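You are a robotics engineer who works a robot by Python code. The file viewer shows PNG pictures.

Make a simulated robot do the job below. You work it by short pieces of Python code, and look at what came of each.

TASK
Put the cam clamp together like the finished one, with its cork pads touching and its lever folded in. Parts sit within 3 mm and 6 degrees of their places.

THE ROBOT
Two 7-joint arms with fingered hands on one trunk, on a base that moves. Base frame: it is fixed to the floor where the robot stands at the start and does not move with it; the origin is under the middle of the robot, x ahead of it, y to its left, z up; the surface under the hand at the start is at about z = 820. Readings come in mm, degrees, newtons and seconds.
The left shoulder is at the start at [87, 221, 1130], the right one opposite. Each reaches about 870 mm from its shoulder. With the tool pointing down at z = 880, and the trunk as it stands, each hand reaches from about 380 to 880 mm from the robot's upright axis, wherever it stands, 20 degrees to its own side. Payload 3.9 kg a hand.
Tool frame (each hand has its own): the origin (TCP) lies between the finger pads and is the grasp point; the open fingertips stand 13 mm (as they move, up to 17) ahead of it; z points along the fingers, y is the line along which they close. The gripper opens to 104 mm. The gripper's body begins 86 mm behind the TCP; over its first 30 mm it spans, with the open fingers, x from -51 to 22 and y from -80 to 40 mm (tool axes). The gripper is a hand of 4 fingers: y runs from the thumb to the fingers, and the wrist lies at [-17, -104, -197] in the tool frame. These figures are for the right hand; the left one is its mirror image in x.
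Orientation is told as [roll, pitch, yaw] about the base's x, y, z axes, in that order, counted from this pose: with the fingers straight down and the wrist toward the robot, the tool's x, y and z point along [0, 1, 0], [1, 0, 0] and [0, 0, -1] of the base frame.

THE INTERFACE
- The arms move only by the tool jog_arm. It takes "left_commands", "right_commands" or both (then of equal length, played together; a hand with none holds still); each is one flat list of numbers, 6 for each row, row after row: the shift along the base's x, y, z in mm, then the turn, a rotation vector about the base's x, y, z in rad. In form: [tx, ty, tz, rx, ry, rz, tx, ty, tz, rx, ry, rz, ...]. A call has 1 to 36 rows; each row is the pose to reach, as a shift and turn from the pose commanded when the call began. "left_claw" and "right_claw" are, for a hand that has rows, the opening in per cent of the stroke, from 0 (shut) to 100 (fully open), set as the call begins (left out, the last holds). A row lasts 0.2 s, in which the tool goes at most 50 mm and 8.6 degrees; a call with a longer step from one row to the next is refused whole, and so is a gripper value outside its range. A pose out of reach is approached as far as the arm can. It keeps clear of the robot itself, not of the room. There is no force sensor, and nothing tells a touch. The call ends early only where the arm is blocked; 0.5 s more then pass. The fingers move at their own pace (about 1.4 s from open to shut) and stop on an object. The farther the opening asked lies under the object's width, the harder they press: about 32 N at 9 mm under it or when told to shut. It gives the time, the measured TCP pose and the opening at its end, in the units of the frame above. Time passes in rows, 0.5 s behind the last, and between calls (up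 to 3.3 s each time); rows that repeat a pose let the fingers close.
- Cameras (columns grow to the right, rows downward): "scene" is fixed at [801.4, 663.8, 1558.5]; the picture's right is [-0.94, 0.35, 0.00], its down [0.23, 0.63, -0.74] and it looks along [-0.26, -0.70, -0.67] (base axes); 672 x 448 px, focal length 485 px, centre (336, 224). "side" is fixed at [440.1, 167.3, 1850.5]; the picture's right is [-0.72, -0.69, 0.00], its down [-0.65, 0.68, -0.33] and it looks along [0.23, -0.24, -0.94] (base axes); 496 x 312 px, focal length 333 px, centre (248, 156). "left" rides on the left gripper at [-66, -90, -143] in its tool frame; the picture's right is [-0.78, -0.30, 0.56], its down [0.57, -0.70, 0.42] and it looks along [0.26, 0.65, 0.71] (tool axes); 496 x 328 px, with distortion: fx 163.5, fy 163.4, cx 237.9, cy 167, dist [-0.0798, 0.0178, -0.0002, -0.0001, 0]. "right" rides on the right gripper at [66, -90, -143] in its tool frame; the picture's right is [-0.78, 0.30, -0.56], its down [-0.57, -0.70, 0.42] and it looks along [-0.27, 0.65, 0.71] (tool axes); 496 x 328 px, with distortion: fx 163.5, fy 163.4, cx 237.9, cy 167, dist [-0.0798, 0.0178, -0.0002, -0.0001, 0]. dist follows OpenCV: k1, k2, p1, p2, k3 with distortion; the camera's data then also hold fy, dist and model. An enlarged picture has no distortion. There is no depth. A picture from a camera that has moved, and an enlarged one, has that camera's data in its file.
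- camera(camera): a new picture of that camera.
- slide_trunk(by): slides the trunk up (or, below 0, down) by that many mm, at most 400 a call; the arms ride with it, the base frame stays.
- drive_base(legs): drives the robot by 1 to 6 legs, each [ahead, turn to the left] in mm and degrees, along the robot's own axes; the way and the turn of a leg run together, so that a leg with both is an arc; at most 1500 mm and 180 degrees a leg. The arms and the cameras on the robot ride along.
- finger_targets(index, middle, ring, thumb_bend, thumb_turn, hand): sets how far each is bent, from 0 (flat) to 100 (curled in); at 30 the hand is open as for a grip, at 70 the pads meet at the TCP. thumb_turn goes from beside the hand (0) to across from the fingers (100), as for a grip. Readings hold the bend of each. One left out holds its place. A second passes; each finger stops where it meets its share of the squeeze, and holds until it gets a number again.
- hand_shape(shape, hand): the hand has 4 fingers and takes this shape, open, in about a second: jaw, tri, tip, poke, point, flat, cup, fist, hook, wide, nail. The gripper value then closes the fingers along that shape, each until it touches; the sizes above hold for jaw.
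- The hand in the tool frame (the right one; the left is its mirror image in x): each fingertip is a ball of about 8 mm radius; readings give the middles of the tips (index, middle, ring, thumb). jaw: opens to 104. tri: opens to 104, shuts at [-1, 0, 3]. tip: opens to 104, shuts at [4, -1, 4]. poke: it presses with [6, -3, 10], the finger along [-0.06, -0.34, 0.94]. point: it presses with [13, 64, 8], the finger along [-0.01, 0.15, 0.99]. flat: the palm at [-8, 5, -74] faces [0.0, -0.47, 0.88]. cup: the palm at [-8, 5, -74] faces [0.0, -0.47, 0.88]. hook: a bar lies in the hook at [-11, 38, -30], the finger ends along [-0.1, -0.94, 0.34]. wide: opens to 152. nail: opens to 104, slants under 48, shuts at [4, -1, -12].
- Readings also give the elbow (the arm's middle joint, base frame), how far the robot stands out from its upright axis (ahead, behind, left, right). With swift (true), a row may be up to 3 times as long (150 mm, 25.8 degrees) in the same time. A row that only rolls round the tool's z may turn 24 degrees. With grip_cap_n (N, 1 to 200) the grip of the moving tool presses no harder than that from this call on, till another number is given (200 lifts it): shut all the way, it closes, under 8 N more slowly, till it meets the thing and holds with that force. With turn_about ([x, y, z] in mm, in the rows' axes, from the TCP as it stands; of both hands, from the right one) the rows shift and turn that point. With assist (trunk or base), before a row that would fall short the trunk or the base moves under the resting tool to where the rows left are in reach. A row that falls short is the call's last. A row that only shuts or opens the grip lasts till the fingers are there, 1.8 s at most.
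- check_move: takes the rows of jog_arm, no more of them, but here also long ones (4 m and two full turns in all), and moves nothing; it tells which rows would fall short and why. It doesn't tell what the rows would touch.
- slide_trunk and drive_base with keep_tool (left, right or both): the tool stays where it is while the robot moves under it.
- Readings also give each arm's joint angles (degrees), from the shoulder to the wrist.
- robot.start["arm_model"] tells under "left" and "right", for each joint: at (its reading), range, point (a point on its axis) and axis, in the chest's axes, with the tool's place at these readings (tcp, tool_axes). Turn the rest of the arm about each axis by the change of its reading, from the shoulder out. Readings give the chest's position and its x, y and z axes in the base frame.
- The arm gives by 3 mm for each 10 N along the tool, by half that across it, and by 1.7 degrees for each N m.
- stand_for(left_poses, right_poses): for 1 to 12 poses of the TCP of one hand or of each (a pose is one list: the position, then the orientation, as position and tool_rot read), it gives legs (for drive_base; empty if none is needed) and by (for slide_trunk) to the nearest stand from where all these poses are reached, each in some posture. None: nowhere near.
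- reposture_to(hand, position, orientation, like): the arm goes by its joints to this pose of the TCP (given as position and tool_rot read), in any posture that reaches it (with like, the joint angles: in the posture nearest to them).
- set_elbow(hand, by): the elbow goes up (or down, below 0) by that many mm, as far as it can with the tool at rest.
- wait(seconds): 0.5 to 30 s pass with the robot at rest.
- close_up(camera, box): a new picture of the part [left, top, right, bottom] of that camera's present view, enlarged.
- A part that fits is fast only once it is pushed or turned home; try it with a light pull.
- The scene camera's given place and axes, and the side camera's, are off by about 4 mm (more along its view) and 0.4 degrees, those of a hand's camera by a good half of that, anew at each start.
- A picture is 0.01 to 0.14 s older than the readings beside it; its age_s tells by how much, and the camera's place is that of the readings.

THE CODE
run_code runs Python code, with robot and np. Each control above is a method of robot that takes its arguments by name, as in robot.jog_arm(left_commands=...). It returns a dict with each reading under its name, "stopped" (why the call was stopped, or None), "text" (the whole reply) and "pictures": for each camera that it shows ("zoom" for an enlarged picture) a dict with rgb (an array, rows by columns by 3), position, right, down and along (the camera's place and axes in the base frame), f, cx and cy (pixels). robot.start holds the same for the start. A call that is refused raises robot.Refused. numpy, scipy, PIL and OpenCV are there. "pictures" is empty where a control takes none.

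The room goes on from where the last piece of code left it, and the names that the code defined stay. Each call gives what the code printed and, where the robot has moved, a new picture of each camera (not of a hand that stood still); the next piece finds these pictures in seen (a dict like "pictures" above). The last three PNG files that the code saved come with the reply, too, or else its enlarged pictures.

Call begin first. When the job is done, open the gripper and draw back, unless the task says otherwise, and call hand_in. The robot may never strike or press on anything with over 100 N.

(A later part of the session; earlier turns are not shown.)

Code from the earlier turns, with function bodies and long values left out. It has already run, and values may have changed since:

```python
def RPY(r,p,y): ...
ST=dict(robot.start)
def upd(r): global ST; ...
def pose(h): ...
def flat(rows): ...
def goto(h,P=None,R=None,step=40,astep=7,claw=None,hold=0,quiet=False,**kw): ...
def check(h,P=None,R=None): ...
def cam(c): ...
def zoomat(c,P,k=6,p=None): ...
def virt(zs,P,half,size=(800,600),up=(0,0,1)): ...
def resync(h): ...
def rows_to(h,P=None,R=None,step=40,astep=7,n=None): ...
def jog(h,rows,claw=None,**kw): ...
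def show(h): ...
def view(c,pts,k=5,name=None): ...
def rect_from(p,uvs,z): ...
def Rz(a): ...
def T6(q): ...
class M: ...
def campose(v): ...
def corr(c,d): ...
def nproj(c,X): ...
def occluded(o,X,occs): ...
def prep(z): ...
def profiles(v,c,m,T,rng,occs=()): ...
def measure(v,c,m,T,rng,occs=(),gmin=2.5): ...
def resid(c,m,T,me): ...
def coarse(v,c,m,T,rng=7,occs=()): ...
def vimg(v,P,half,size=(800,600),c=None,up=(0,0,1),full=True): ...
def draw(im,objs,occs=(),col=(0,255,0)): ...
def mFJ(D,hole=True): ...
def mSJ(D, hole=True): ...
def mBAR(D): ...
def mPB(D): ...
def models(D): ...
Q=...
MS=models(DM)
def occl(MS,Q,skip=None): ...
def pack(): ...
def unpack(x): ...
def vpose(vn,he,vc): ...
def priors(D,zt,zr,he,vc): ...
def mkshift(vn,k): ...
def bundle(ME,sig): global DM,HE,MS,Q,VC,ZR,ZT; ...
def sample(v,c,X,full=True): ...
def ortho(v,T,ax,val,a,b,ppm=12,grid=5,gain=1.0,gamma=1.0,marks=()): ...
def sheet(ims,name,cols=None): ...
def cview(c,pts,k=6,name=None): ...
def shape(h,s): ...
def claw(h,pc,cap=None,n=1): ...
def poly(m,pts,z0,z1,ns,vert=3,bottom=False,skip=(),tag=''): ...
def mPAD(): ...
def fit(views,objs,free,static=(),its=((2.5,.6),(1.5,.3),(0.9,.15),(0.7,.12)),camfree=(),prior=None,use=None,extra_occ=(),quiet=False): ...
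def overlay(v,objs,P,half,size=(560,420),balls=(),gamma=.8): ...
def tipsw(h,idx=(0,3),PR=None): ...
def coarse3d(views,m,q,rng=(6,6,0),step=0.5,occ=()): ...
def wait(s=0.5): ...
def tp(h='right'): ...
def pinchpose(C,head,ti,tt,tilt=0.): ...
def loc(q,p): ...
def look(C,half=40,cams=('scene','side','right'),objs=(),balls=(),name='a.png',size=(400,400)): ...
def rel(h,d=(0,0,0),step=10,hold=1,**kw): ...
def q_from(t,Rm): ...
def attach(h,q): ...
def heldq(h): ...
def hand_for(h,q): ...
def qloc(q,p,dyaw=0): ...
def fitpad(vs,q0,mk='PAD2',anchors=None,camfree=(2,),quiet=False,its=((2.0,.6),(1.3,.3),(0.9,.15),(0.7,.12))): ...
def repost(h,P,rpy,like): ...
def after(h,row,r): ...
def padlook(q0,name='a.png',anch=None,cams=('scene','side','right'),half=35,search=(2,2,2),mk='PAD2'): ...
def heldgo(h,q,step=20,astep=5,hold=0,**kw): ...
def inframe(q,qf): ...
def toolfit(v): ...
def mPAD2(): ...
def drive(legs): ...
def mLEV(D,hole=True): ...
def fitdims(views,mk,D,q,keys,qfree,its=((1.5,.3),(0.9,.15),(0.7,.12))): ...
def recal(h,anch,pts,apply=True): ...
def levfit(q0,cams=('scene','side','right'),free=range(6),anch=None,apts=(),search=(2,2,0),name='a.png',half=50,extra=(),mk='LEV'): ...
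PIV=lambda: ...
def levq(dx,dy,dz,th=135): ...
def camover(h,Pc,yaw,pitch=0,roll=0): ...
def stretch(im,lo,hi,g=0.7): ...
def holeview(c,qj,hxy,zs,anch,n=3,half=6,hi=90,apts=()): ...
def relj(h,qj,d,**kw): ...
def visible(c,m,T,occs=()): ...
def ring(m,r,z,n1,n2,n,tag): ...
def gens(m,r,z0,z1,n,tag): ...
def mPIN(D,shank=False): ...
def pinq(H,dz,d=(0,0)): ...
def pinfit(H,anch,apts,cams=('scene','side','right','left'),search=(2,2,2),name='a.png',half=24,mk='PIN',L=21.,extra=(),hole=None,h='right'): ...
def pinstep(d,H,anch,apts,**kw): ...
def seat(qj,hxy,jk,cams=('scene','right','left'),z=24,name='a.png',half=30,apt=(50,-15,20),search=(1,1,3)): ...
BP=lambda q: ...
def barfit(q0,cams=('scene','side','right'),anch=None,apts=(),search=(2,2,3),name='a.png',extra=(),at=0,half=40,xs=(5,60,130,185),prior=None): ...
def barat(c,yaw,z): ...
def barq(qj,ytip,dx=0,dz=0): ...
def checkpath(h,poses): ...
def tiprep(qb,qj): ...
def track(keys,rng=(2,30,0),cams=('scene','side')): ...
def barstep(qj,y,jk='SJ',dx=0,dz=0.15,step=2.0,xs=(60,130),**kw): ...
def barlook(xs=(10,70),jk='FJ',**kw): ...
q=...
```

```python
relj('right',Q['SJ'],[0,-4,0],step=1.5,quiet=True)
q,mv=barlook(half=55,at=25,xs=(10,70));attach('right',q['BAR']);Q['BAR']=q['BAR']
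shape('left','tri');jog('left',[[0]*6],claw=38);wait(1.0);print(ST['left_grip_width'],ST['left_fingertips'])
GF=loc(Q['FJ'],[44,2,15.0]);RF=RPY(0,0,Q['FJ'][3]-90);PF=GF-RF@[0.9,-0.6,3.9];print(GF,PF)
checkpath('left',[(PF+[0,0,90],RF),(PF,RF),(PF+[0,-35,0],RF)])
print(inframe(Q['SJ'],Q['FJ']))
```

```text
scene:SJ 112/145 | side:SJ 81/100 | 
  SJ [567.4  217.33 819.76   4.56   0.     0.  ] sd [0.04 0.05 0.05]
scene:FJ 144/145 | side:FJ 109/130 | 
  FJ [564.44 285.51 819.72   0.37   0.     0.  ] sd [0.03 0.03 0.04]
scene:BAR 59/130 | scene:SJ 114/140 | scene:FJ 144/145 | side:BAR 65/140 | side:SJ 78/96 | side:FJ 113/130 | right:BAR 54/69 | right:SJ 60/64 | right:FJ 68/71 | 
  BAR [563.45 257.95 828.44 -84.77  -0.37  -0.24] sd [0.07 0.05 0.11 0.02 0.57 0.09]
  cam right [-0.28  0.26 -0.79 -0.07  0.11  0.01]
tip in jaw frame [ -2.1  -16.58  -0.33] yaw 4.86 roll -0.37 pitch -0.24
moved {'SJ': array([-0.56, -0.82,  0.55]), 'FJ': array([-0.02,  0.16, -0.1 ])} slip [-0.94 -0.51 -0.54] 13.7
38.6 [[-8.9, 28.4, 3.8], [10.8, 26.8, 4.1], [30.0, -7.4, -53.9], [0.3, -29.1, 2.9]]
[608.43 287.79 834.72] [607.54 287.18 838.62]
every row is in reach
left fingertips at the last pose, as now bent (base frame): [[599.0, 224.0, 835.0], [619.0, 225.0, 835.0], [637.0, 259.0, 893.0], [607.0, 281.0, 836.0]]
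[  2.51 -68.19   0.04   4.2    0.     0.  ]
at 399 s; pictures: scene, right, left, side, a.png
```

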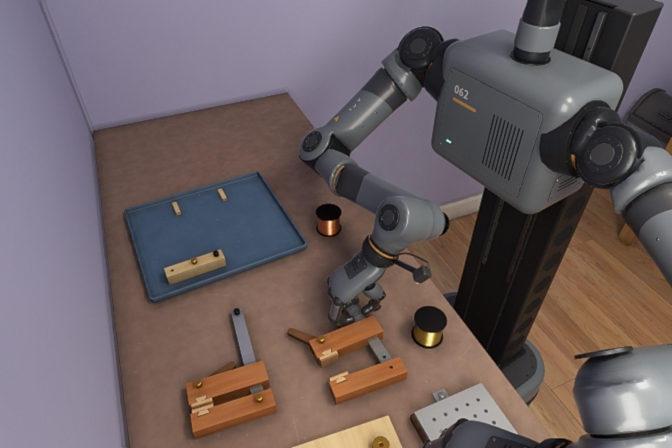

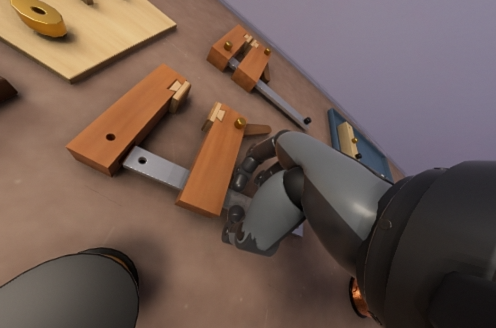

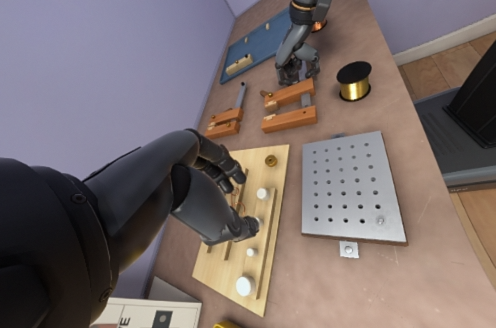

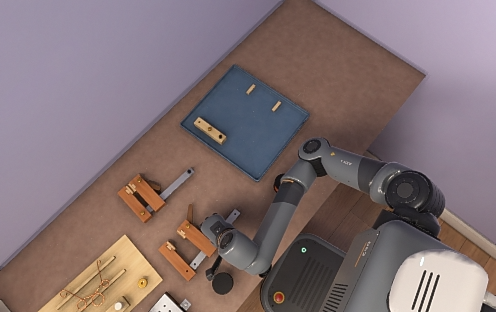

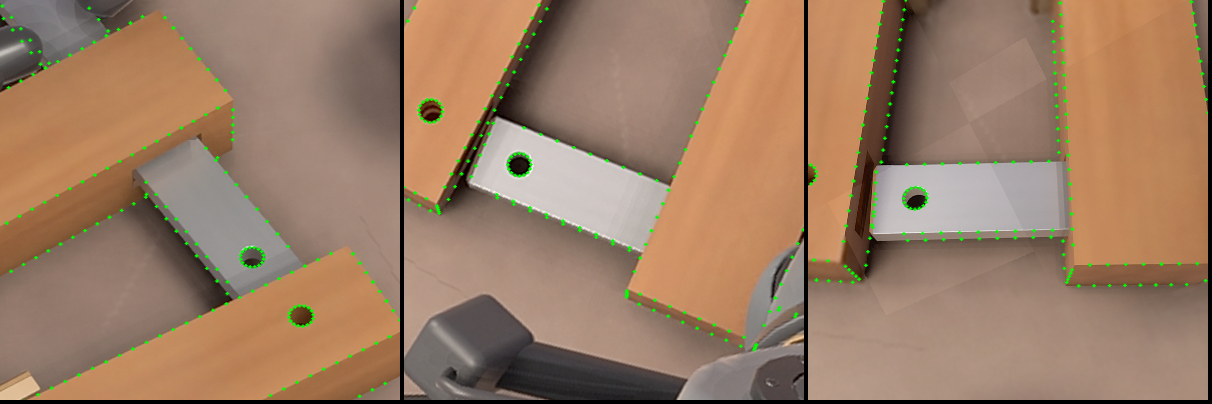

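```python
PF=PF+[0,0,1.5]
goto('left',PF+[0,10,90],RF,step=30)
goto('left',PF+[0,0,20],RF,step=12,hold=1)
vs=[cview('side',[GF]),cview('left',[GF,loc(Q['FJ'],[0,0,20]),loc(Q['SJ'],[0,-10,20])]),cview('right',[GF,loc(Q['FJ'],[0,0,20]),loc(Q['SJ'],[20,-10,20])])]
fit(vs[1:],{'FJ':[MS['FJ'],Q['FJ']],'SJ':[MS['SJ'],Q['SJ']]},{},camfree=[0,1],its=((3.5,.8),(2,.5),(1.2,.2),(0.7,.12)));toolfit(vs[1])
sheet([overlay(v,[[MS['FJ'],Q['FJ']]],GF+[0,0,10],55,(400,400),tipsw('left',(0,1,3)),gamma=.7) for v in vs],'a.png')
```

```text
left cmd [607.54 297.18 930.12] [  0.     0.   -89.63] err [ 0.66 -0.08  0.18] [0.2  0.   0.43] w 38.6 J [ 38  55 -20 106 102 -95 -54] t 401.2
left cmd [607.54 287.18 860.12] [  0.     0.   -89.63] err [-0.44 -1.28  0.58] [0.1  0.   0.03] w 38.6 J [ 33  52 -25 105  96 -89 -59] t 403.0
left:FJ 84/110 | left:SJ 47/81 | right:FJ 84/106 | right:SJ 18/51 | 
  cam left [-0.6  -1.21  0.45  0.11  0.14 -0.01]
  cam right [-0.34  0.37 -0.45 -0.03  0.05  0.02]
left tool by camera - cmd [-0.81 -1.86  1.32] [ 0.    0.16 -0.16]
at 403 s; pictures: scene, left, side, a.png
```

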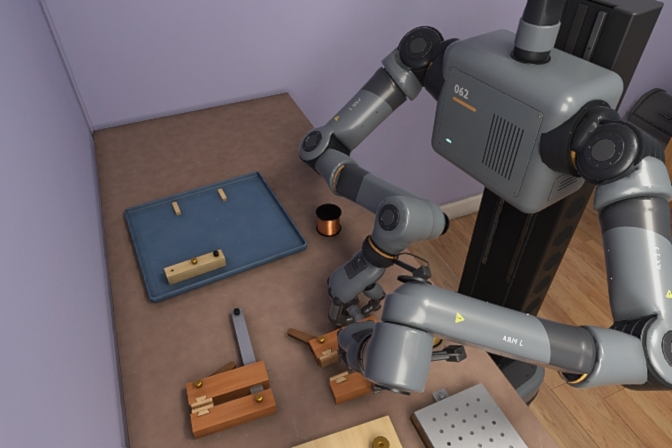

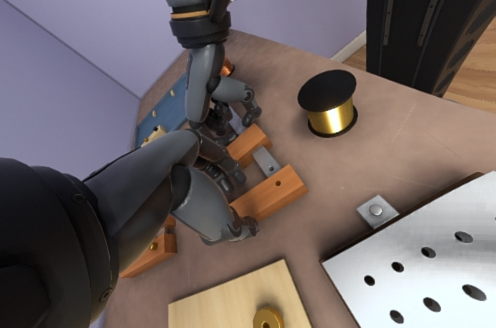

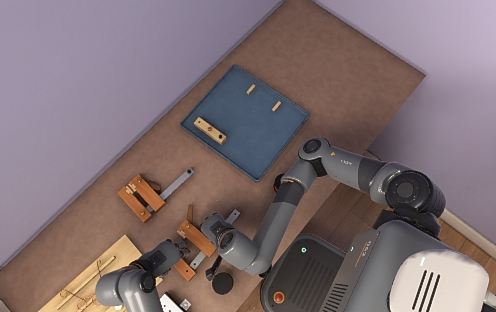

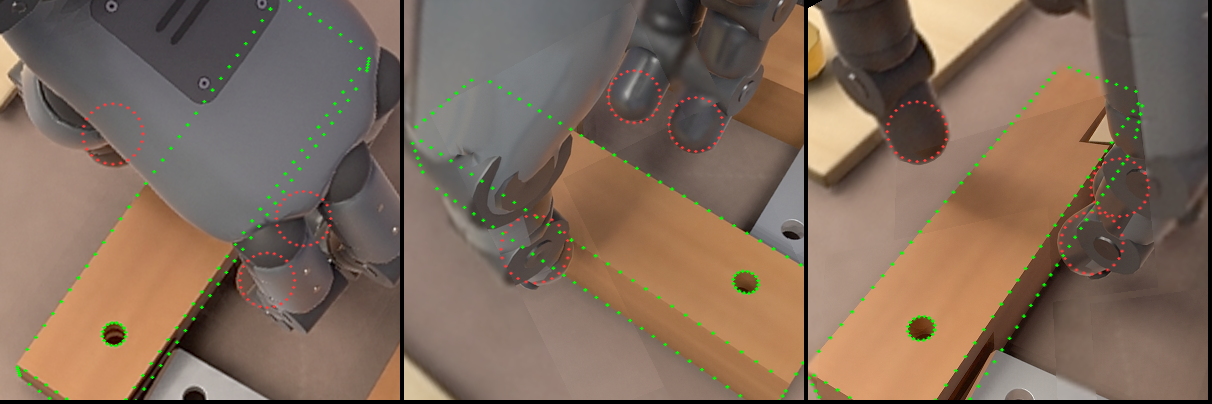

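```python
goto('left',PF+[0,0.8,0],RF,step=5,hold=1)
claw('left',0,cap=8);wait(1.0);print(ST['left_grip_width'],ST['left_fingertips'])
def look2(qf,qb,name='a.png',search=(3,3,1),half=45,barfree=range(6),sjfree=True):
    H=loc(qf,[0,-15,20])
    vs=[cview('side',[H,loc(qb,[166,0,3])]),cview('left',[H,loc(qf,[30,0,20]),loc(Q['SJ'],[0,-10,20])]),cview('right',[H,loc(qf,[50,5,20]),loc(Q['SJ'],[10,-15,20])]),cview('scene',[loc(qf,[80,0,20]),loc(qb,[166,0,3]),loc(Q['SJ'],[60,-20,20])])]
    if search: qf=coarse3d(vs[:3],MS['FJ'],qf,search)
    o={'FJ':[MS['FJ'],qf],'BAR':[MS['BAR'],qb],'SJ':[MS['SJ'],Q['SJ']]}
    q=fit(vs,o,{'FJ':range(6),'BAR':barfree,'SJ':[0,1,3]},camfree=[1,2],its=((3,.8),(2,.5),(1.2,.3),(0.9,.15),(0.7,.12)),prior={'BAR':np.array([2,2,1,2,2,2.]),'FJ':np.array([3,3,2,3,3,3.])})
    Q['SJ']=q['SJ'];tiprep(q['BAR'],q['FJ'])
    sheet([overlay(v,[[o[k][0],q[k]] for k in o],H,half,(400,400),gamma=.7) for v in vs[:3]],name);return q,vs
q,vs=look2(Q['FJ'],Q['BAR'])
```

```text
left cmd [607.54 287.98 840.12] [  0.     0.   -89.63] err [-1.04  0.22  0.18] [0.   0.   0.03] w 38.6 J [ 32  52 -26 104  95 -88 -61] t 404.3
left tri claw 0 w 25.1 bend [60.0, 61.0, 96.0, 60.0, 100.0] tips [[-8.8, 20.1, 4.1], [10.3, 19.9, 4.3], [30.4, -7.6, -55.1], [0.4, -21.7, 2.7]]
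25.1 [[-8.8, 20.1, 4.1], [10.3, 19.9, 4.3], [30.3, -6.1, -63.3], [0.4, -21.7, 2.7]]
side:FJ 64/129 | side:BAR 73/140 | side:SJ 51/58 | left:FJ 78/88 | left:BAR 47/61 | left:SJ 53/73 | right:FJ 79/115 | right:BAR 33/49 | right:SJ 36/40 | scene:FJ 49/129 | scene:BAR 20/138 | scene:SJ 70/140 | 
  FJ [564.46 286.72 819.96   2.35   0.77   0.  ] sd [0.06 0.06 0.14 0.05 0.14 0.12]
  BAR [563.68 257.96 828.91 -84.77   0.59   0.19] sd [0.09 0.06 0.17 0.03 0.8  0.11]
  SJ [567.56 217.05 819.76   4.8    0.     0.  ] sd [0.04 0.05 0.06]
  cam left [ 2.17 -0.9   0.66  0.12  0.02  0.05]
  cam right [-0.51  0.09 -0.71 -0.13  0.13 -0.02]
tip in jaw frame [ -2.51 -17.59   0.22] yaw 2.88 roll 0.55 pitch -0.58
at 406 s; pictures: scene, left, side, a.png
```

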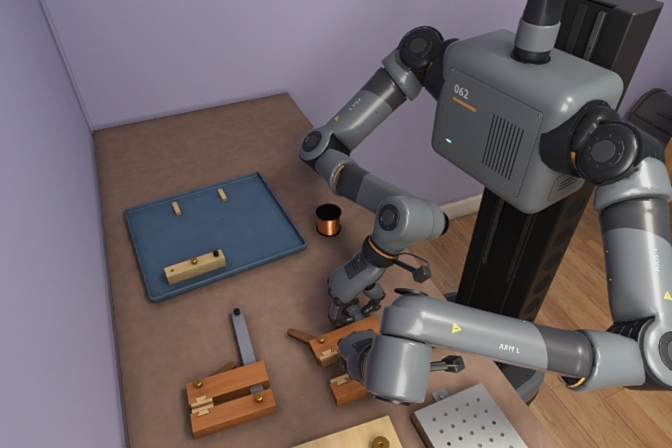

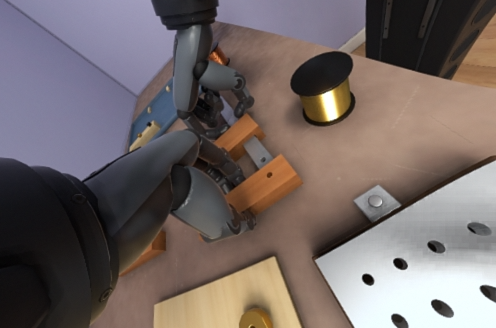

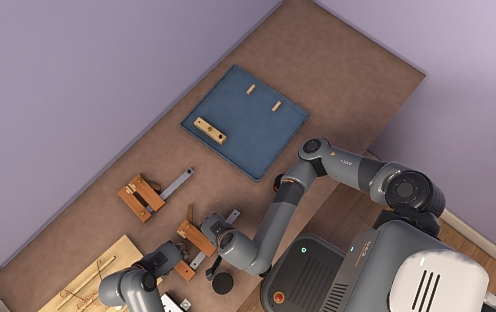

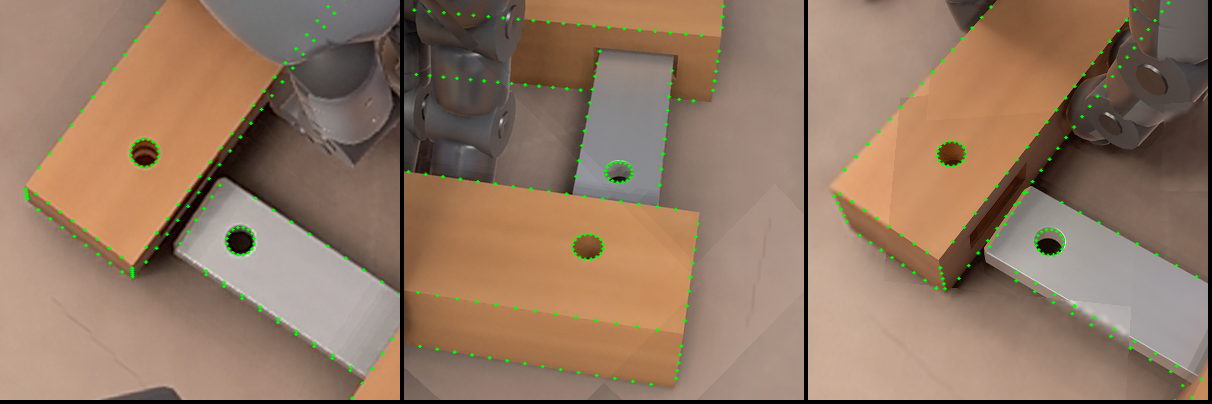

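```python
attach('left',q['FJ']);Q['BAR']=q['BAR']
def jawq(qb,ytip,z=819.85,dx=0):
    yaw=qb[3]+90;t=loc(qb,[-11,0,0]);p=t-Rz(yaw)@[dx,ytip,0];return np.array([p[0],p[1],z,yaw,0,0])
heldgo('left',jawq(Q['BAR'],-15.5),step=1,astep=0.7,hold=1)
q,vs=look2(heldq('left'),Q['BAR'],search=(1.5,1.5,0.5))
```

```text
left cmd [604.2  288.04 840.01] [  0.03  -0.77 -86.76] err [-0.8   0.56 -0.01] [0.27 0.04 0.15] w 25.1 J [ 30  52 -25 106  94 -86 -58] t 408.0
side:FJ 61/130 | side:BAR 65/140 | side:SJ 52/58 | left:FJ 78/91 | left:BAR 34/55 | left:SJ 54/76 | right:FJ 74/108 | right:BAR 34/49 | right:SJ 37/40 | scene:FJ 60/134 | scene:BAR 20/132 | scene:SJ 67/140 | 
  FJ [561.7  284.08 819.74   5.29   0.07   0.05] sd [0.06 0.06 0.14 0.05 0.13 0.12]
  BAR [563.83 257.95 828.91 -84.76   2.05   0.15] sd [0.09 0.06 0.17 0.03 0.79 0.11]
  SJ [567.55 217.04 819.76   4.8    0.     0.  ] sd [0.04 0.05 0.06]
  cam left [ 0.19 -0.05  1.13  0.07 -0.02 -0.  ]
  cam right [-0.52  0.1  -0.6  -0.08  0.14 -0.03]
tip in jaw frame [ -0.29 -15.2    0.22] yaw -0.05 roll 2.1 pitch 0.08
at 408 s; pictures: scene, left, side, a.png
```

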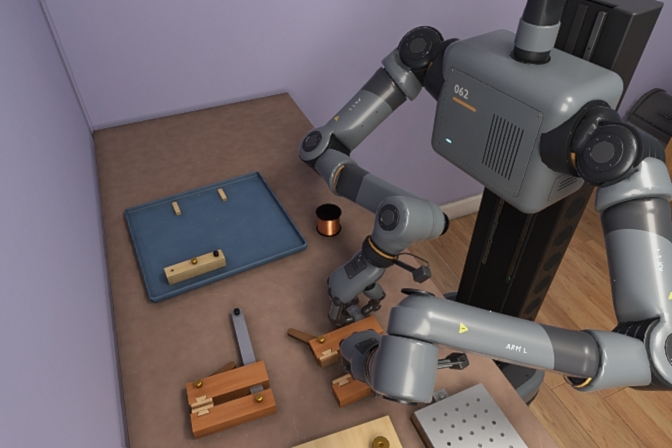

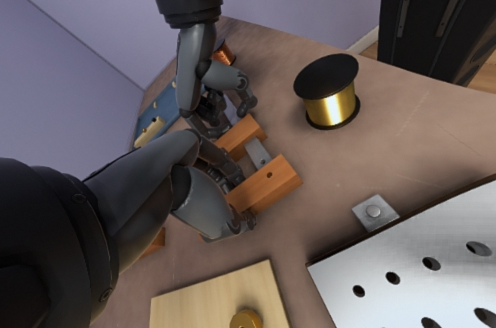

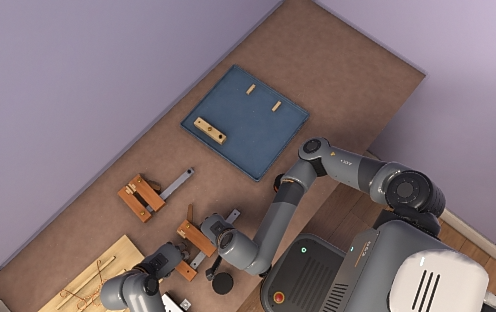

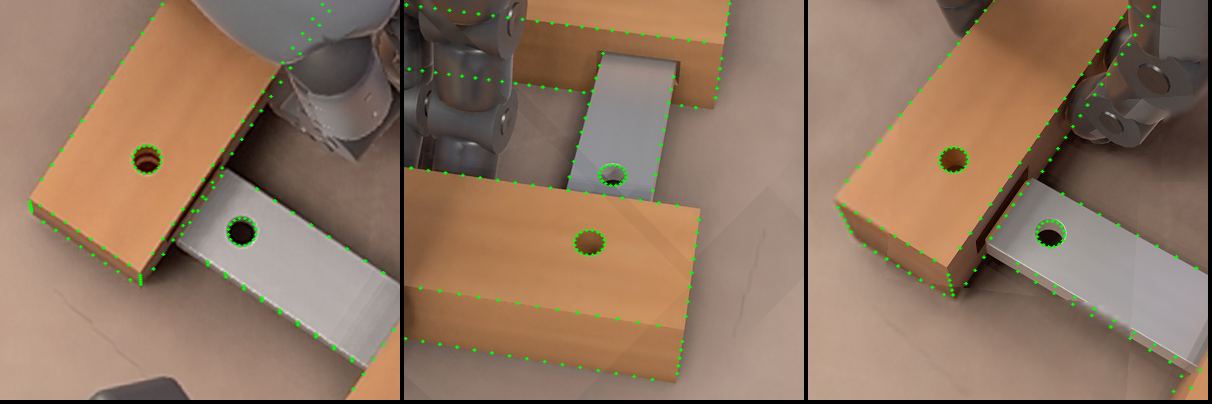

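```python
attach('left',q['FJ']);Q['BAR']=q['BAR'];Q['BAR'][4]=0.3
for d in (8,9,7):
    relj('left',q['FJ'],[-0.1,-d,0],step=1.5,quiet=True)
    q,vs=look2(heldq('left'),Q['BAR'],search=(1.5,2.5,0),barfree=[0,1,2,3,5])
    print('bar moved',q['BAR']-Q['BAR'],'jaw slip',q['FJ']-heldq('left'))
    bad=np.linalg.norm((q['BAR']-Q['BAR'])[:2])>1.5 or np.linalg.norm((q['FJ']-heldq('left'))[:2])>1.8
    Q['BAR']=q['BAR'];attach('left',q['FJ'])
    if bad: break
```

```text
side:FJ 54/100 | side:BAR 60/134 | side:SJ 50/58 | left:FJ 78/89 | left:BAR 26/44 | left:SJ 50/77 | right:FJ 79/108 | right:BAR 42/47 | right:SJ 31/40 | scene:FJ 51/133 | scene:BAR 23/124 | scene:SJ 63/140 | 
  FJ [562.37 276.88 820.23   5.32   0.11   0.12] sd [0.06 0.08 0.14 0.06 0.17 0.12]
  BAR [563.92 258.01 829.19 -84.91   0.3    0.34] sd [0.06 0.08 0.21 0.03 0.13]
  SJ [567.55 217.05 819.76   4.79   0.     0.  ] sd [0.04 0.05 0.06]
  cam left [ 1.03 -1.41  1.15  0.13 -0.05  0.02]
  cam right [-0.49  0.09 -0.69 -0.12  0.11  0.01]
tip in jaw frame [-0.18 -7.92  0.04] yaw -0.23 roll 0.42 pitch 0.23
bar moved [ 0.09  0.06  0.28 -0.15  0.    0.19] jaw slip [0.03 0.78 0.5  0.02 0.04 0.08]
side:FJ 57/100 | side:BAR 47/113 | side:SJ 50/61 | left:FJ 78/91 | left:BAR 17/30 | left:SJ 49/76 | right:FJ 92/110 | right:BAR 25/26 | right:SJ 29/40 | scene:FJ 59/134 | scene:BAR 22/106 | scene:SJ 63/140 | 
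  FJ [562.51 267.41 819.72   5.38  -0.04   0.05] sd [0.07 0.08 0.14 0.06 0.15 0.13]
  BAR [563.46 257.89 829.39 -84.68   0.3    0.42] sd [0.11 0.12 0.47 0.05 0.24]
  SJ [567.54 217.05 819.76   4.81   0.     0.  ] sd [0.05 0.05 0.06]
  cam left [ 1.94 -0.49  0.34  0.06  0.07  0.02]
  cam right [-0.57  0.08 -0.73 -0.13  0.11 -0.  ]
tip in jaw frame [0.06 1.43 0.75] yaw -0.06 roll 0.35 pitch 0.46
bar moved [-0.46 -0.11  0.2   0.23  0.    0.08] jaw slip [-0.59 -0.5  -0.5   0.06 -0.15 -0.07]
side:FJ 57/100 | side:BAR 45/109 | side:SJ 50/63 | left:FJ 79/91 | left:BAR 14/26 | left:SJ 51/77 | right:FJ 73/80 | right:BAR 22/23 | right:SJ 29/40 | scene:FJ 49/136 | scene:BAR 18/102 | scene:SJ 57/140 | 
  FJ [563.21 260.13 820.21   5.45   0.22   0.05] sd [0.07 0.1  0.14 0.06 0.2  0.12]
  BAR [563.58 257.9  829.44 -84.74   0.3    0.52] sd [0.13 0.13 0.56 0.06 0.29]
  SJ [567.53 217.01 819.76   4.84   0.     0.  ] sd [0.05 0.05 0.06]
  cam left [ 1.22 -0.54  0.96  0.02  0.03 -0.01]
  cam right [-0.51  0.21 -0.73 -0.1   0.12  0.02]
tip in jaw frame [0.18 8.78 0.29] yaw -0.19 roll 0.35 pitch 0.3
bar moved [ 0.12  0.    0.05 -0.06  0.    0.1 ] jaw slip [ 0.15 -0.3   0.49  0.07  0.25  0.  ]
at 413 s; pictures: scene, left, side, a.png
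```

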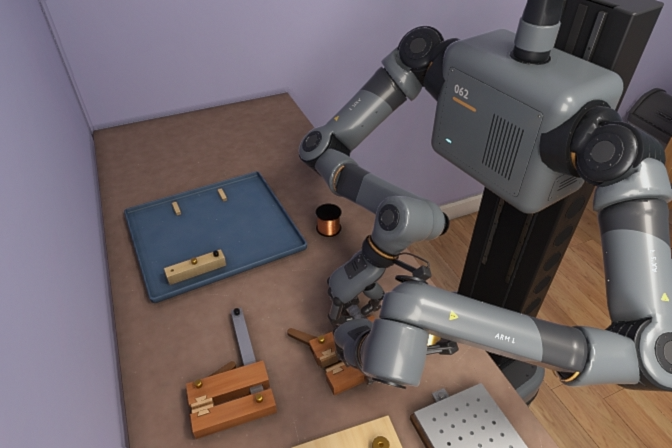

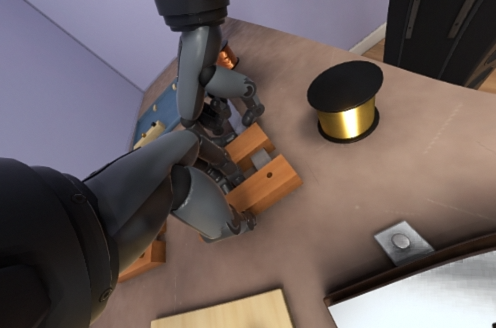

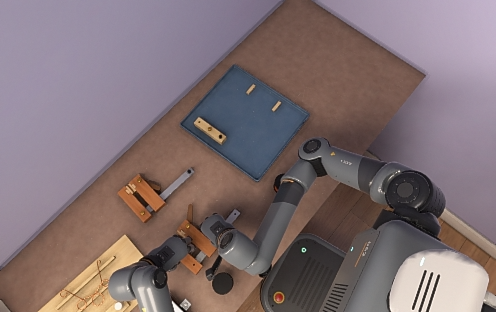

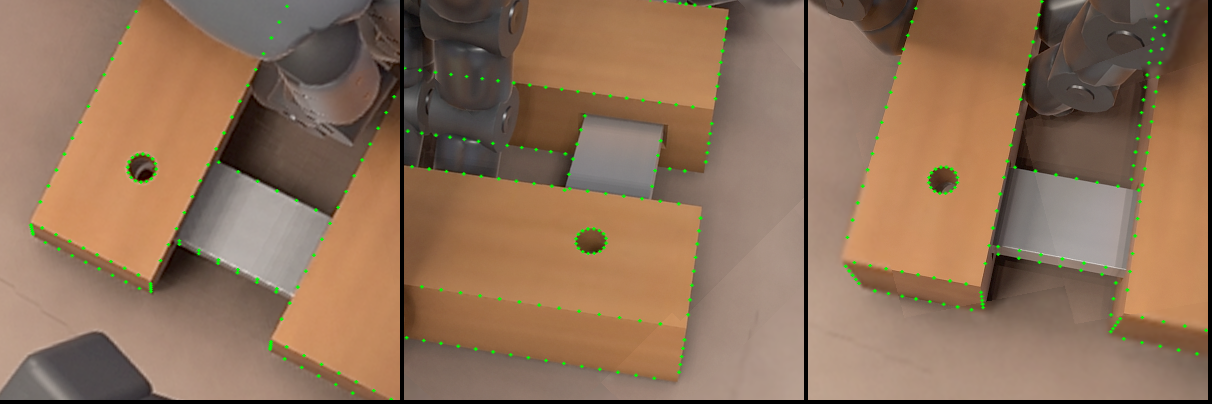

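```python
relj('left',q['FJ'],[0,-2.3,0],step=1.2,quiet=True)
q,vs=look2(heldq('left'),Q['BAR'],search=(1.5,1.5,0),barfree=[0,1,3])
print('bar moved',q['BAR']-Q['BAR'],'jaw slip',q['FJ']-heldq('left'))
Q['BAR']=q['BAR'];attach('left',q['FJ']);Q['FJ']=q['FJ']
v2,i2=holeview('side',Q['FJ'],(0,0),[24,15.],{},n=4)
sheet(i2,'b.png')
```

```text
side:FJ 54/100 | side:BAR 49/109 | side:SJ 50/64 | left:FJ 78/90 | left:BAR 13/24 | left:SJ 49/78 | right:FJ 74/80 | right:BAR 21/23 | right:SJ 32/45 | scene:FJ 58/136 | scene:BAR 18/101 | scene:SJ 46/140 | 
  FJ [563.8  258.52 820.04   5.43   0.22   0.24] sd [0.06 0.1  0.14 0.06 0.21 0.12]
  BAR [563.67 257.91 829.44 -84.77   0.3    0.52] sd [0.08 0.11 0.04]
  SJ [567.52 217.01 819.76   4.84   0.     0.  ] sd [0.05 0.06 0.06]
  cam left [ 1.23 -0.15  0.13  0.1   0.04  0.01]
  cam right [-0.4   0.22 -0.59 -0.1   0.07 -0.02]
tip in jaw frame [-0.19 10.44  0.45] yaw -0.2 roll 0.54 pitch 0.3
bar moved [ 0.09  0.01  0.   -0.02  0.    0.  ] jaw slip [ 0.37  0.68 -0.16 -0.01  0.    0.19]
camera in jaw frame [-139.06  -75.11 1008.32]
at 413 s; pictures: scene, side, a.png, b.png
```

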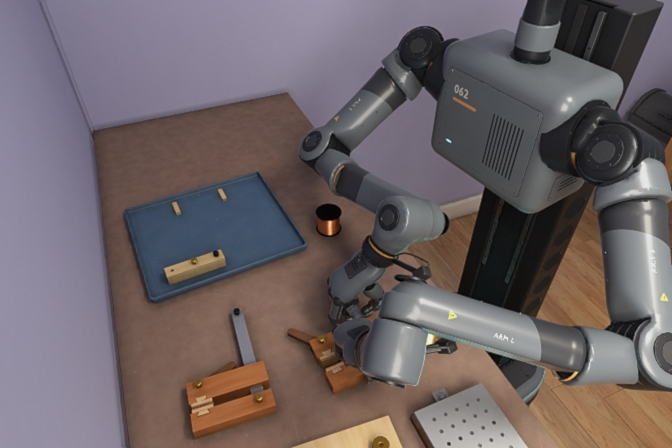

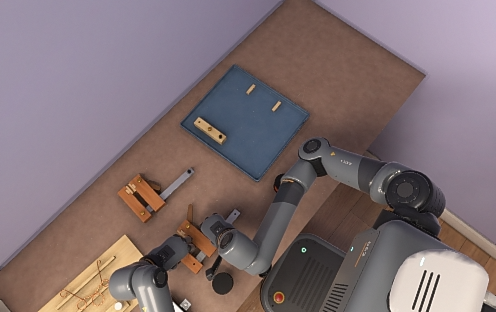

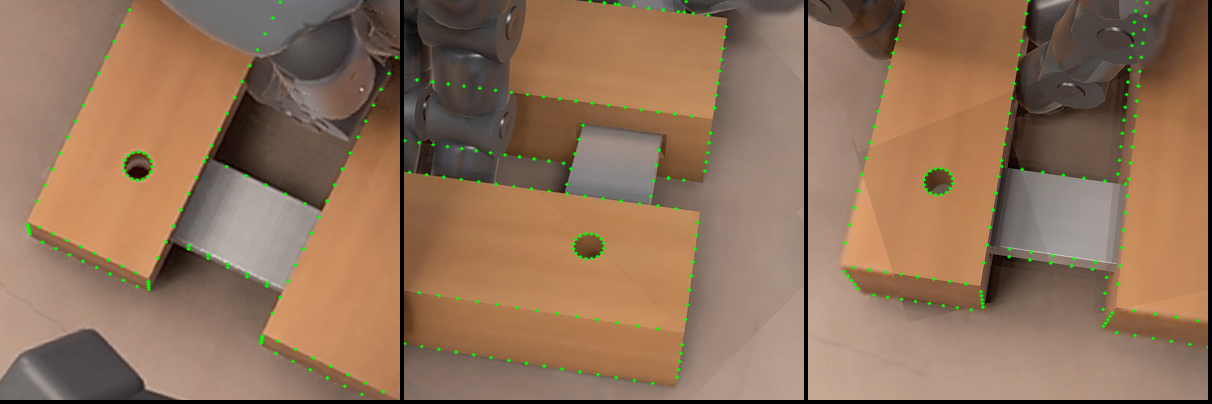

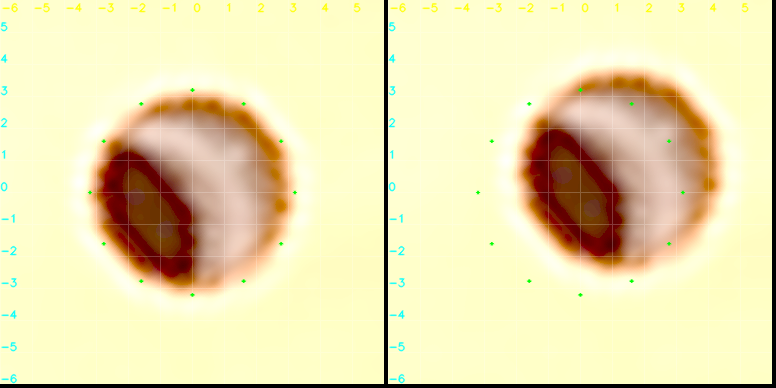

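```python
relj('left',q['FJ'],[-0.15,-1.1,0],step=1.2,quiet=True)
q,vs=look2(heldq('left'),Q['BAR'],search=(1.5,1.5,0),barfree=[0,1,3])
print('bar moved',q['BAR']-Q['BAR'],'jaw slip',q['FJ']-heldq('left'))
Q['BAR']=q['BAR'];attach('left',q['FJ']);Q['FJ']=q['FJ']
v2,i2=holeview('side',Q['FJ'],(0,0),[15.],{},n=4)
jog('right',[[0]*6],claw=30);wait(1.0);tp()
q,vs=look2(heldq('left'),Q['BAR'],search=(1.5,1.5,0),barfree=[0,1,2,3,5])
Q['BAR']=q['BAR'];Q['FJ']=q['FJ']
v2,i3=holeview('side',Q['FJ'],(0,0),[15.],{},n=4)
sheet(i2+i3,'b.png')
```

```text
side:FJ 52/100 | side:BAR 40/106 | side:SJ 52/64 | left:FJ 76/91 | left:BAR 12/23 | left:SJ 46/79 | right:FJ 73/79 | right:BAR 19/20 | right:SJ 35/48 | scene:FJ 57/135 | scene:BAR 17/99 | scene:SJ 50/140 | 
  FJ [563.72 257.66 819.78   5.48   0.06   0.12] sd [0.07 0.1  0.14 0.06 0.21 0.12]
  BAR [563.42 257.81 829.44 -84.66   0.3    0.52] sd [0.09 0.13 0.04]
  SJ [567.52 217.01 819.76   4.84   0.     0.  ] sd [0.05 0.06 0.06]
  cam left [ 0.51 -0.15  0.52  0.07  0.02  0.07]
  cam right [-0.39  0.21 -0.5  -0.1   0.09 -0.  ]
tip in jaw frame [-0.28 11.19  0.74] yaw -0.14 roll 0.42 pitch 0.45
bar moved [-0.25 -0.1   0.    0.11  0.    0.  ] jaw slip [-0.03  0.25 -0.26  0.05 -0.16 -0.12]
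camera in jaw frame [-136.82  -77.   1008.65]
416.1 30.8 [  9.3  21.9 -12.4] [  0.4 -23.7 -12.8] 30.9 [70.0, 93.0, 95.0, 50.0, 100.0]
side:FJ 52/100 | side:BAR 37/106 | side:SJ 52/64 | left:FJ 77/90 | left:BAR 12/24 | left:SJ 47/79 | right:FJ 70/80 | right:BAR 20/20 | right:SJ 30/45 | scene:FJ 63/135 | scene:BAR 20/100 | scene:SJ 50/140 | 
  FJ [563.49 257.48 819.97   5.69  -0.77   0.07] sd [0.07 0.09 0.14 0.06 0.19 0.13]
  BAR [563.48 257.87 829.07 -84.7    0.3    0.34] sd [0.13 0.13 0.51 0.06 0.27]
  SJ [567.51 216.99 819.76   4.85   0.     0.  ] sd [0.05 0.06 0.06]
  cam left [ 0.35 -0.25  0.42  0.04  0.05  0.02]
  cam right [-0.49  0.17 -0.63 -0.1   0.11 -0.01]
tip in jaw frame [ 0.08 11.27  0.33] yaw -0.39 roll 0.37 pitch 1.11
camera in jaw frame [-136.09  -91.41 1007.35]
at 416 s; pictures: scene, right, side, a.png, b.png
```

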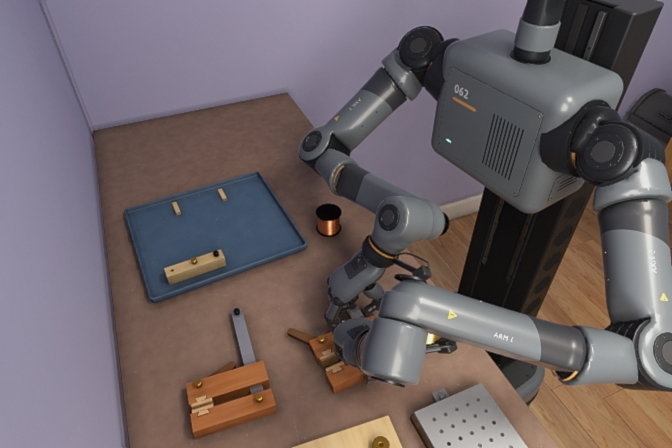

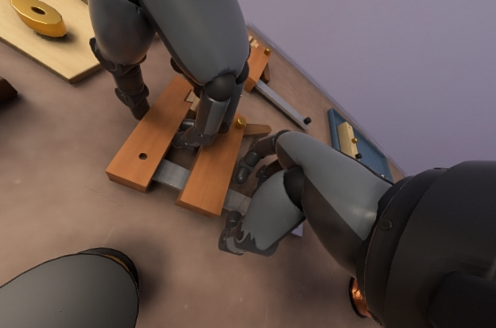

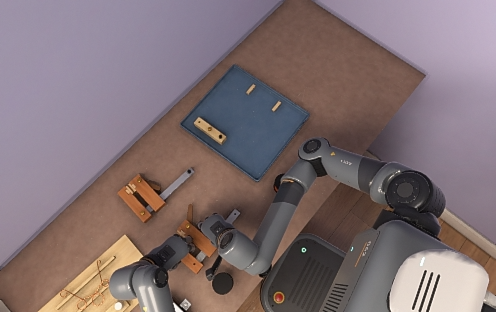

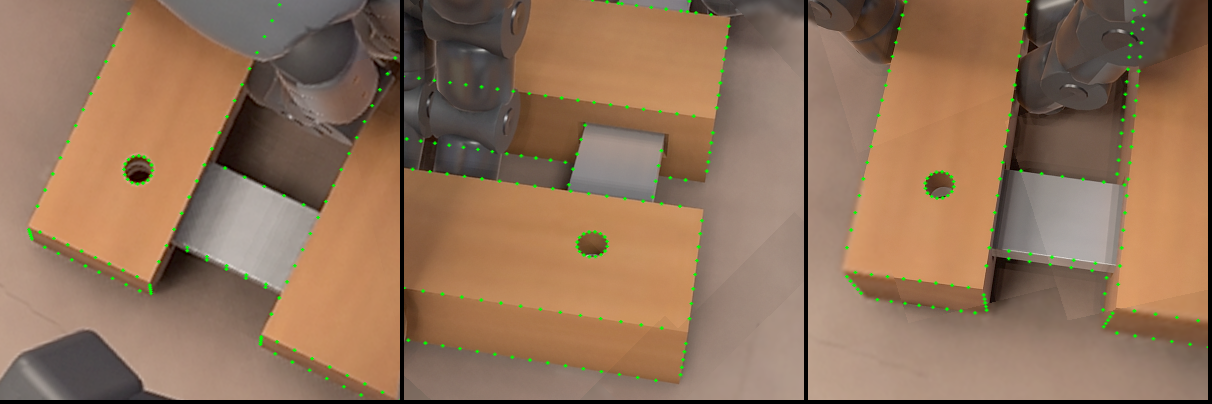

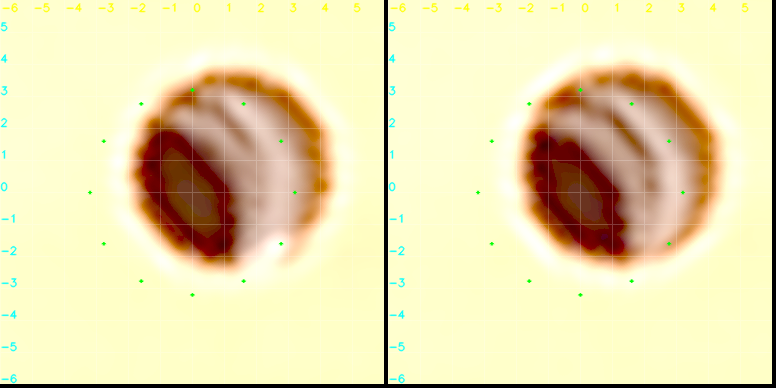

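```python
relj('right',Q['SJ'],[0,-6,25],step=6,hold=0)
goto('right',[690,20,930],RPY(0,0,15))
jog('left',[[0]*6],claw=33);wait(1.0);print(ST['left_grip_width'],ST['left_fingertips'])
rel('left',[0,0,25],step=5,hold=0)
rel('left',[0,0,50],step=20,hold=0)
HOLE=loc(Q['FJ'],[0,0,24])
P,Rr=camover('left',HOLE+[0,0,235],-25);print(P)
if checkpath('left',[(P,Rr)]): goto('left',P,Rr,hold=1)
Q['FJ'][4:]=0;Q['FJ'][2]=819.75
vs=[cview('side',[HOLE,loc(Q['BAR'],[166,0,3])]),cview('left',[HOLE,loc(Q['SJ'],[0,-20,20]),loc(Q['BAR'],[120,0,3]),loc(Q['BAR'],[186,0,3])]),cview('scene',[HOLE,loc(Q['BAR'],[166,0,3])])]
o={k:[MS[k],Q[k]] for k in('FJ','SJ','BAR')}
q=fit(vs,o,{'FJ':range(6),'SJ':range(6),'BAR':[0,1,2,3,5]},camfree=[1],its=((3,.8),(2,.5),(1.2,.3),(0.9,.15),(0.7,.12)));Q.update(q);tiprep(Q['BAR'],Q['FJ'])
v1,i1=holeview('left',Q['FJ'],(0,0),[15.],{'FJ':[MS['FJ'],Q['FJ']],'SJ':[MS['SJ'],Q['SJ']]},apts=[loc(Q['SJ'],[20,-19,24])])
sheet(i1,'a.png')
```

```text
right cmd [574.75 153.28 851.51] [ 1.37  7.01 -4.73] err [-0.35  0.02  0.49] [-0.09 -0.21 -0.16] w 30.8 J [  49   22  -67  118   25 -112  102] t 417.6
right cmd [690.  20. 930.] [ 0.  0. 15.] err [ 0.7 -1.   0.7] [-0. -0. -0.] w 30.8 J [ 43  54 -47 130  36 -90  68] t 419.2
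33.6 [[-9.3, 24.3, 4.4], [11.5, 23.5, 4.1], [29.5, -4.4, -63.6], [0.1, -27.3, 2.9]]
left cmd [606.3  260.72 864.97] [  0.03  -0.77 -86.76] err [-0.5   0.88  0.23] [ 0.18 -0.06  0.16] w 34.7 J [ 32  51 -25 109  94 -87 -53] t 423.5
left cmd [606.3  260.72 914.97] [  0.03  -0.77 -86.76] err [-1.5   0.38  1.03] [ 0.28 -0.06  0.16] w 34.7 J [ 36  53 -22 111  98 -90 -48] t 424.7
[673.2  278.9  936.02]
every row is in reach
left fingertips at the last pose, as now bent (base frame): [[692.0, 260.0, 932.0], [701.0, 278.0, 932.0], [680.0, 309.0, 990.0], [650.0, 290.0, 933.0]]
left cmd [673.2  278.9  936.02] [  0.   0. -25.] err [0.5  0.4  0.28] [-0.22 -0.01 -0.  ] w 34.7 J [ 35  55 -27 119  62 -75  15] t 427.1
side:FJ 82/90 | side:SJ 53/61 | side:BAR 70/109 | left:FJ 47/49 | left:SJ 33/45 | left:BAR 72/79 | scene:FJ 121/122 | scene:SJ 15/79 | scene:BAR 70/104 | 
  FJ [565.69 256.35 819.74   4.7   -0.22   0.06] sd [0.05 0.07 0.1  0.05 0.16 0.11]
  SJ [567.49 214.05 819.14   2.26  -0.77   1.9 ] sd [0.16 0.12 0.22 0.07 0.28 0.36]
  BAR [565.85 255.48 829.03 -86.91   0.3    0.47] sd [0.06 0.09 0.23 0.02 0.09]
  cam left [0.61 0.33 0.68 0.11 0.1  0.01]
tip in jaw frame [ 0.39 10.08  0.42] yaw -1.61 roll 0.36 pitch 0.69
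left:FJ 54/55 | left:SJ 39/64 | 
  cam left [ 0.8   0.33  1.    0.01  0.06 -0.05]
camera in jaw frame [ -0.39   0.34 236.5 ]
at 427 s; pictures: scene, right, left, side, a.png
```

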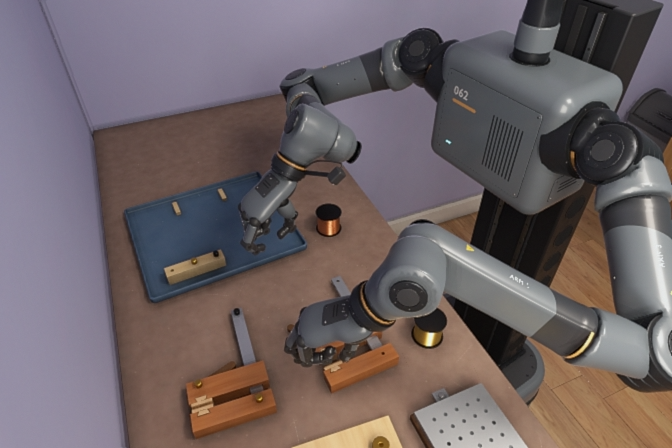

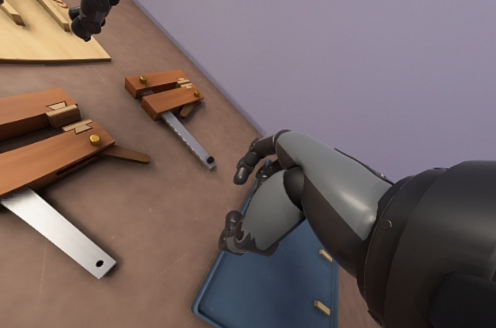

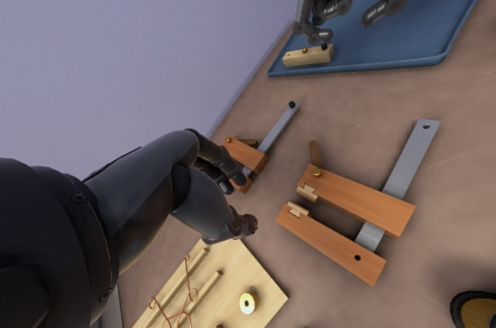

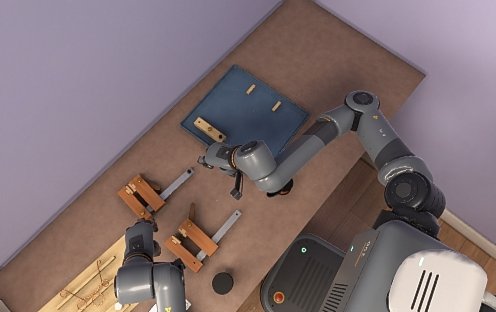

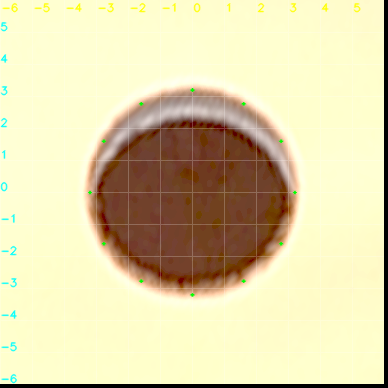

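```python
shape('left','poke');wait(0.5);print(ST['left_fingertips'],ST['left_bend'])
Q['SJ'][2]=819.76;Q['SJ'][4:]=0;Q['FJ'][2]=819.75;Q['FJ'][4:]=0
ti=np.array(ST['left_fingertips'][0])
Rk=RPY(-10,0,Q['FJ'][3])
def ballpose(C,Rr,ti): return np.array(C,float)-Rr@ti
Cb=loc(Q['FJ'],[0,17+7.4+5,12.5]);P=ballpose(Cb,Rk,ti);print(Cb,P)
print([ (Rk@(np.array(t)-ti)).round() for t in ST['left_fingertips']])
checkpath('left',[(P+[0,0,60],Rk),(P,Rk)])
goto('left',P+[0,0,70],Rk)
goto('left',P+[0,0,22],Rk,step=12,hold=1)
track(['SJ','FJ'],rng=(3,6,0))
vs=look(Cb+[0,-8,10],cams=('scene','side','left'),objs=[[MS['FJ'],Q['FJ']]],balls=tipsw('left',(0,)),half=50)
```

```text
[[-7.1, 0.0, 2.8], [10.0, -3.2, -45.6], [30.3, -6.0, -54.5], [-6.9, -3.1, -40.7]] [71.0, 93.0, 95.0, 100.0, 100.0]
[563.28 285.65 832.25] [562.67 293.1  833.77]
[array([0., 0., 0.]), array([-5., 25., 45.]), array([-10.,  46.,  50.]), array([-4.,  7., 43.])]
every row is in reach
left fingertips at the last pose, as now bent (base frame): [[563.0, 286.0, 832.0], [558.0, 312.0, 877.0], [553.0, 331.0, 882.0], [560.0, 293.0, 874.0]]
left cmd [562.67 293.1  903.77] [-10.    0.    4.7] err [2.63 0.5  0.33] [-0.2  -0.02  0.2 ] w 0.0 J [  4  61 -14 142  45 -75  49] t 430.8
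left cmd [562.67 293.1  855.77] [-10.    0.    4.7] err [ 0.03  0.6  -0.37] [-0.2  -0.02  0.1 ] w 0.0 J [  0  59 -19 139  37 -69  48] t 432.0
scene:SJ 112/145 | side:SJ 80/100 | 
  SJ [568.41 214.42 819.76   2.18   0.     0.  ] sd [0.04 0.04 0.05]
scene:FJ 99/145 | side:FJ 94/100 | 
  FJ [565.8  256.42 819.75   4.74   0.     0.  ] sd [0.04 0.04 0.04]
at 432 s; pictures: scene, left, side, a.png
```

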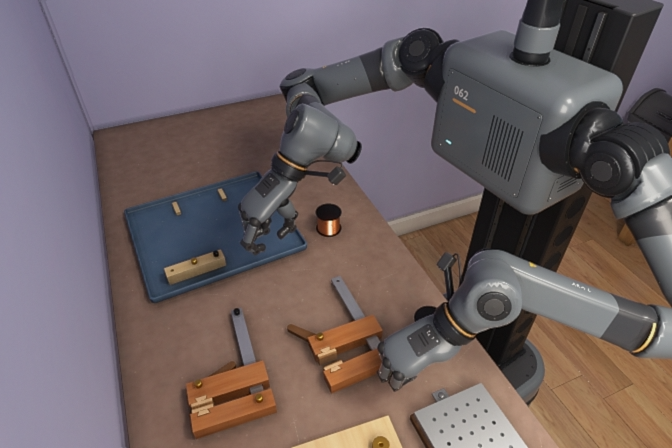

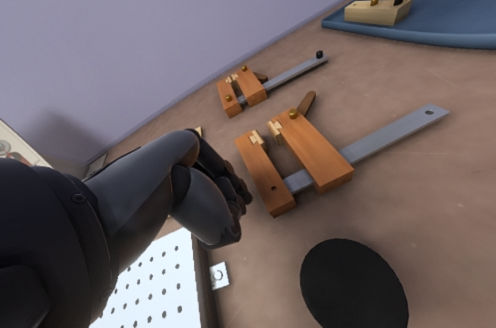

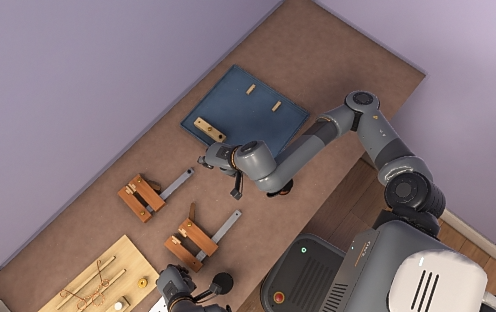

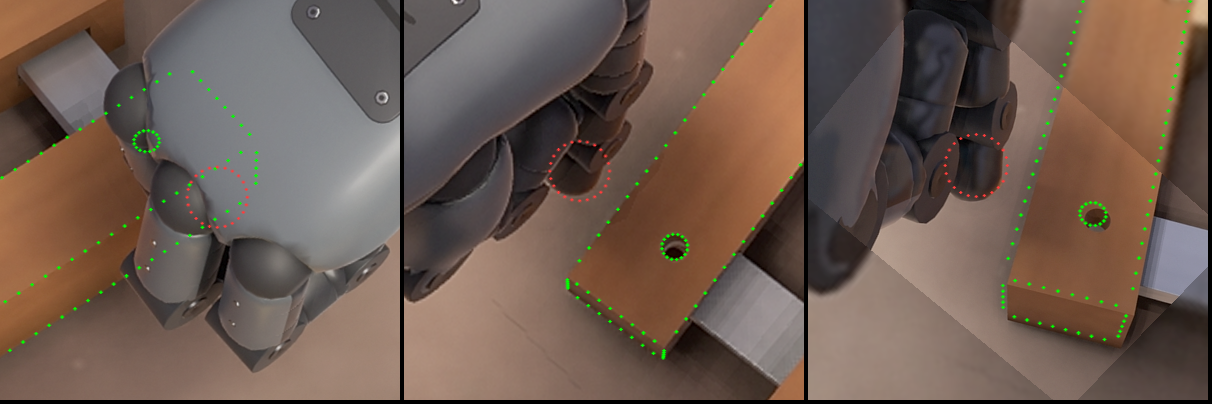

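```python
goto('left',P,Rk,step=6,hold=0)
relj('left',Q['FJ'],[0,-8,0],step=1.2)
relj('left',Q['FJ'],[0,8,0],step=4,hold=0)
rel('left',[0,0,70],step=20,hold=0)
def topcheck():
    HOLE=loc(Q['FJ'],[0,0,24])
    P,Rr=camover('left',HOLE+[0,0,235],-25);goto('left',P,Rr,hold=1)
    track(['SJ','FJ'],rng=(3,6,0))
    v1,i1=holeview('left',Q['FJ'],(0,0),[15.],{'FJ':[MS['FJ'],Q['FJ']],'SJ':[MS['SJ'],Q['SJ']]},apts=[loc(Q['SJ'],[20,-19,24])])
    sheet(i1,'a.png')
topcheck()
```

```text
left cmd [562.67 293.1  833.77] [-10.    0.    4.7] err [-0.17  0.2  -0.47] [-0.1  -0.01  0.1 ] w 0.0 J [ -1  58 -21 138  34 -67  47] t 433.3
left cmd [563.33 285.13 833.77] [-10.    0.    4.7] err [-1.03  0.37  0.73] [-0.1  -0.01  0.1 ] w 0.0 J [  0  57 -23 138  32 -68  48] t 435.3
left cmd [562.67 293.1  833.77] [-10.    0.    4.7] err [-0.77 -1.6  -0.37] [-0.1  -0.01  0.1 ] w 0.0 J [ -1  57 -21 138  34 -67  47] t 436.4
left cmd [562.67 293.1  903.77] [-10.    0.    4.7] err [-0.57 -1.1   0.63] [-0.1  -0.01  0.1 ] w 0.0 J [  4  60 -13 143  45 -76  49] t 437.5
left cmd [675.51 277.51 935.8 ] [  0.   0. -25.] err [-0.51 -0.81  0.8 ] [ 0.18  0.14 -0.1 ] w 0.0 J [ 36  55 -28 118  62 -75  15] t 439.3
scene:SJ 40/145 | side:SJ 85/100 | 
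  SJ [568.34 214.38 819.76   2.2    0.     0.  ] sd [0.06 0.05 0.06]
scene:FJ 145/145 | side:FJ 88/100 | 
  FJ [566.02 254.01 819.75   4.45   0.     0.  ] sd [0.04 0.04 0.04]
left:FJ 50/56 | left:SJ 53/61 | 
  cam left [-0.14  0.69  0.68 -0.02 -0.05  0.01]
camera in jaw frame [  0.59   1.67 237.09]
at 439 s; pictures: scene, left, side, a.png
```

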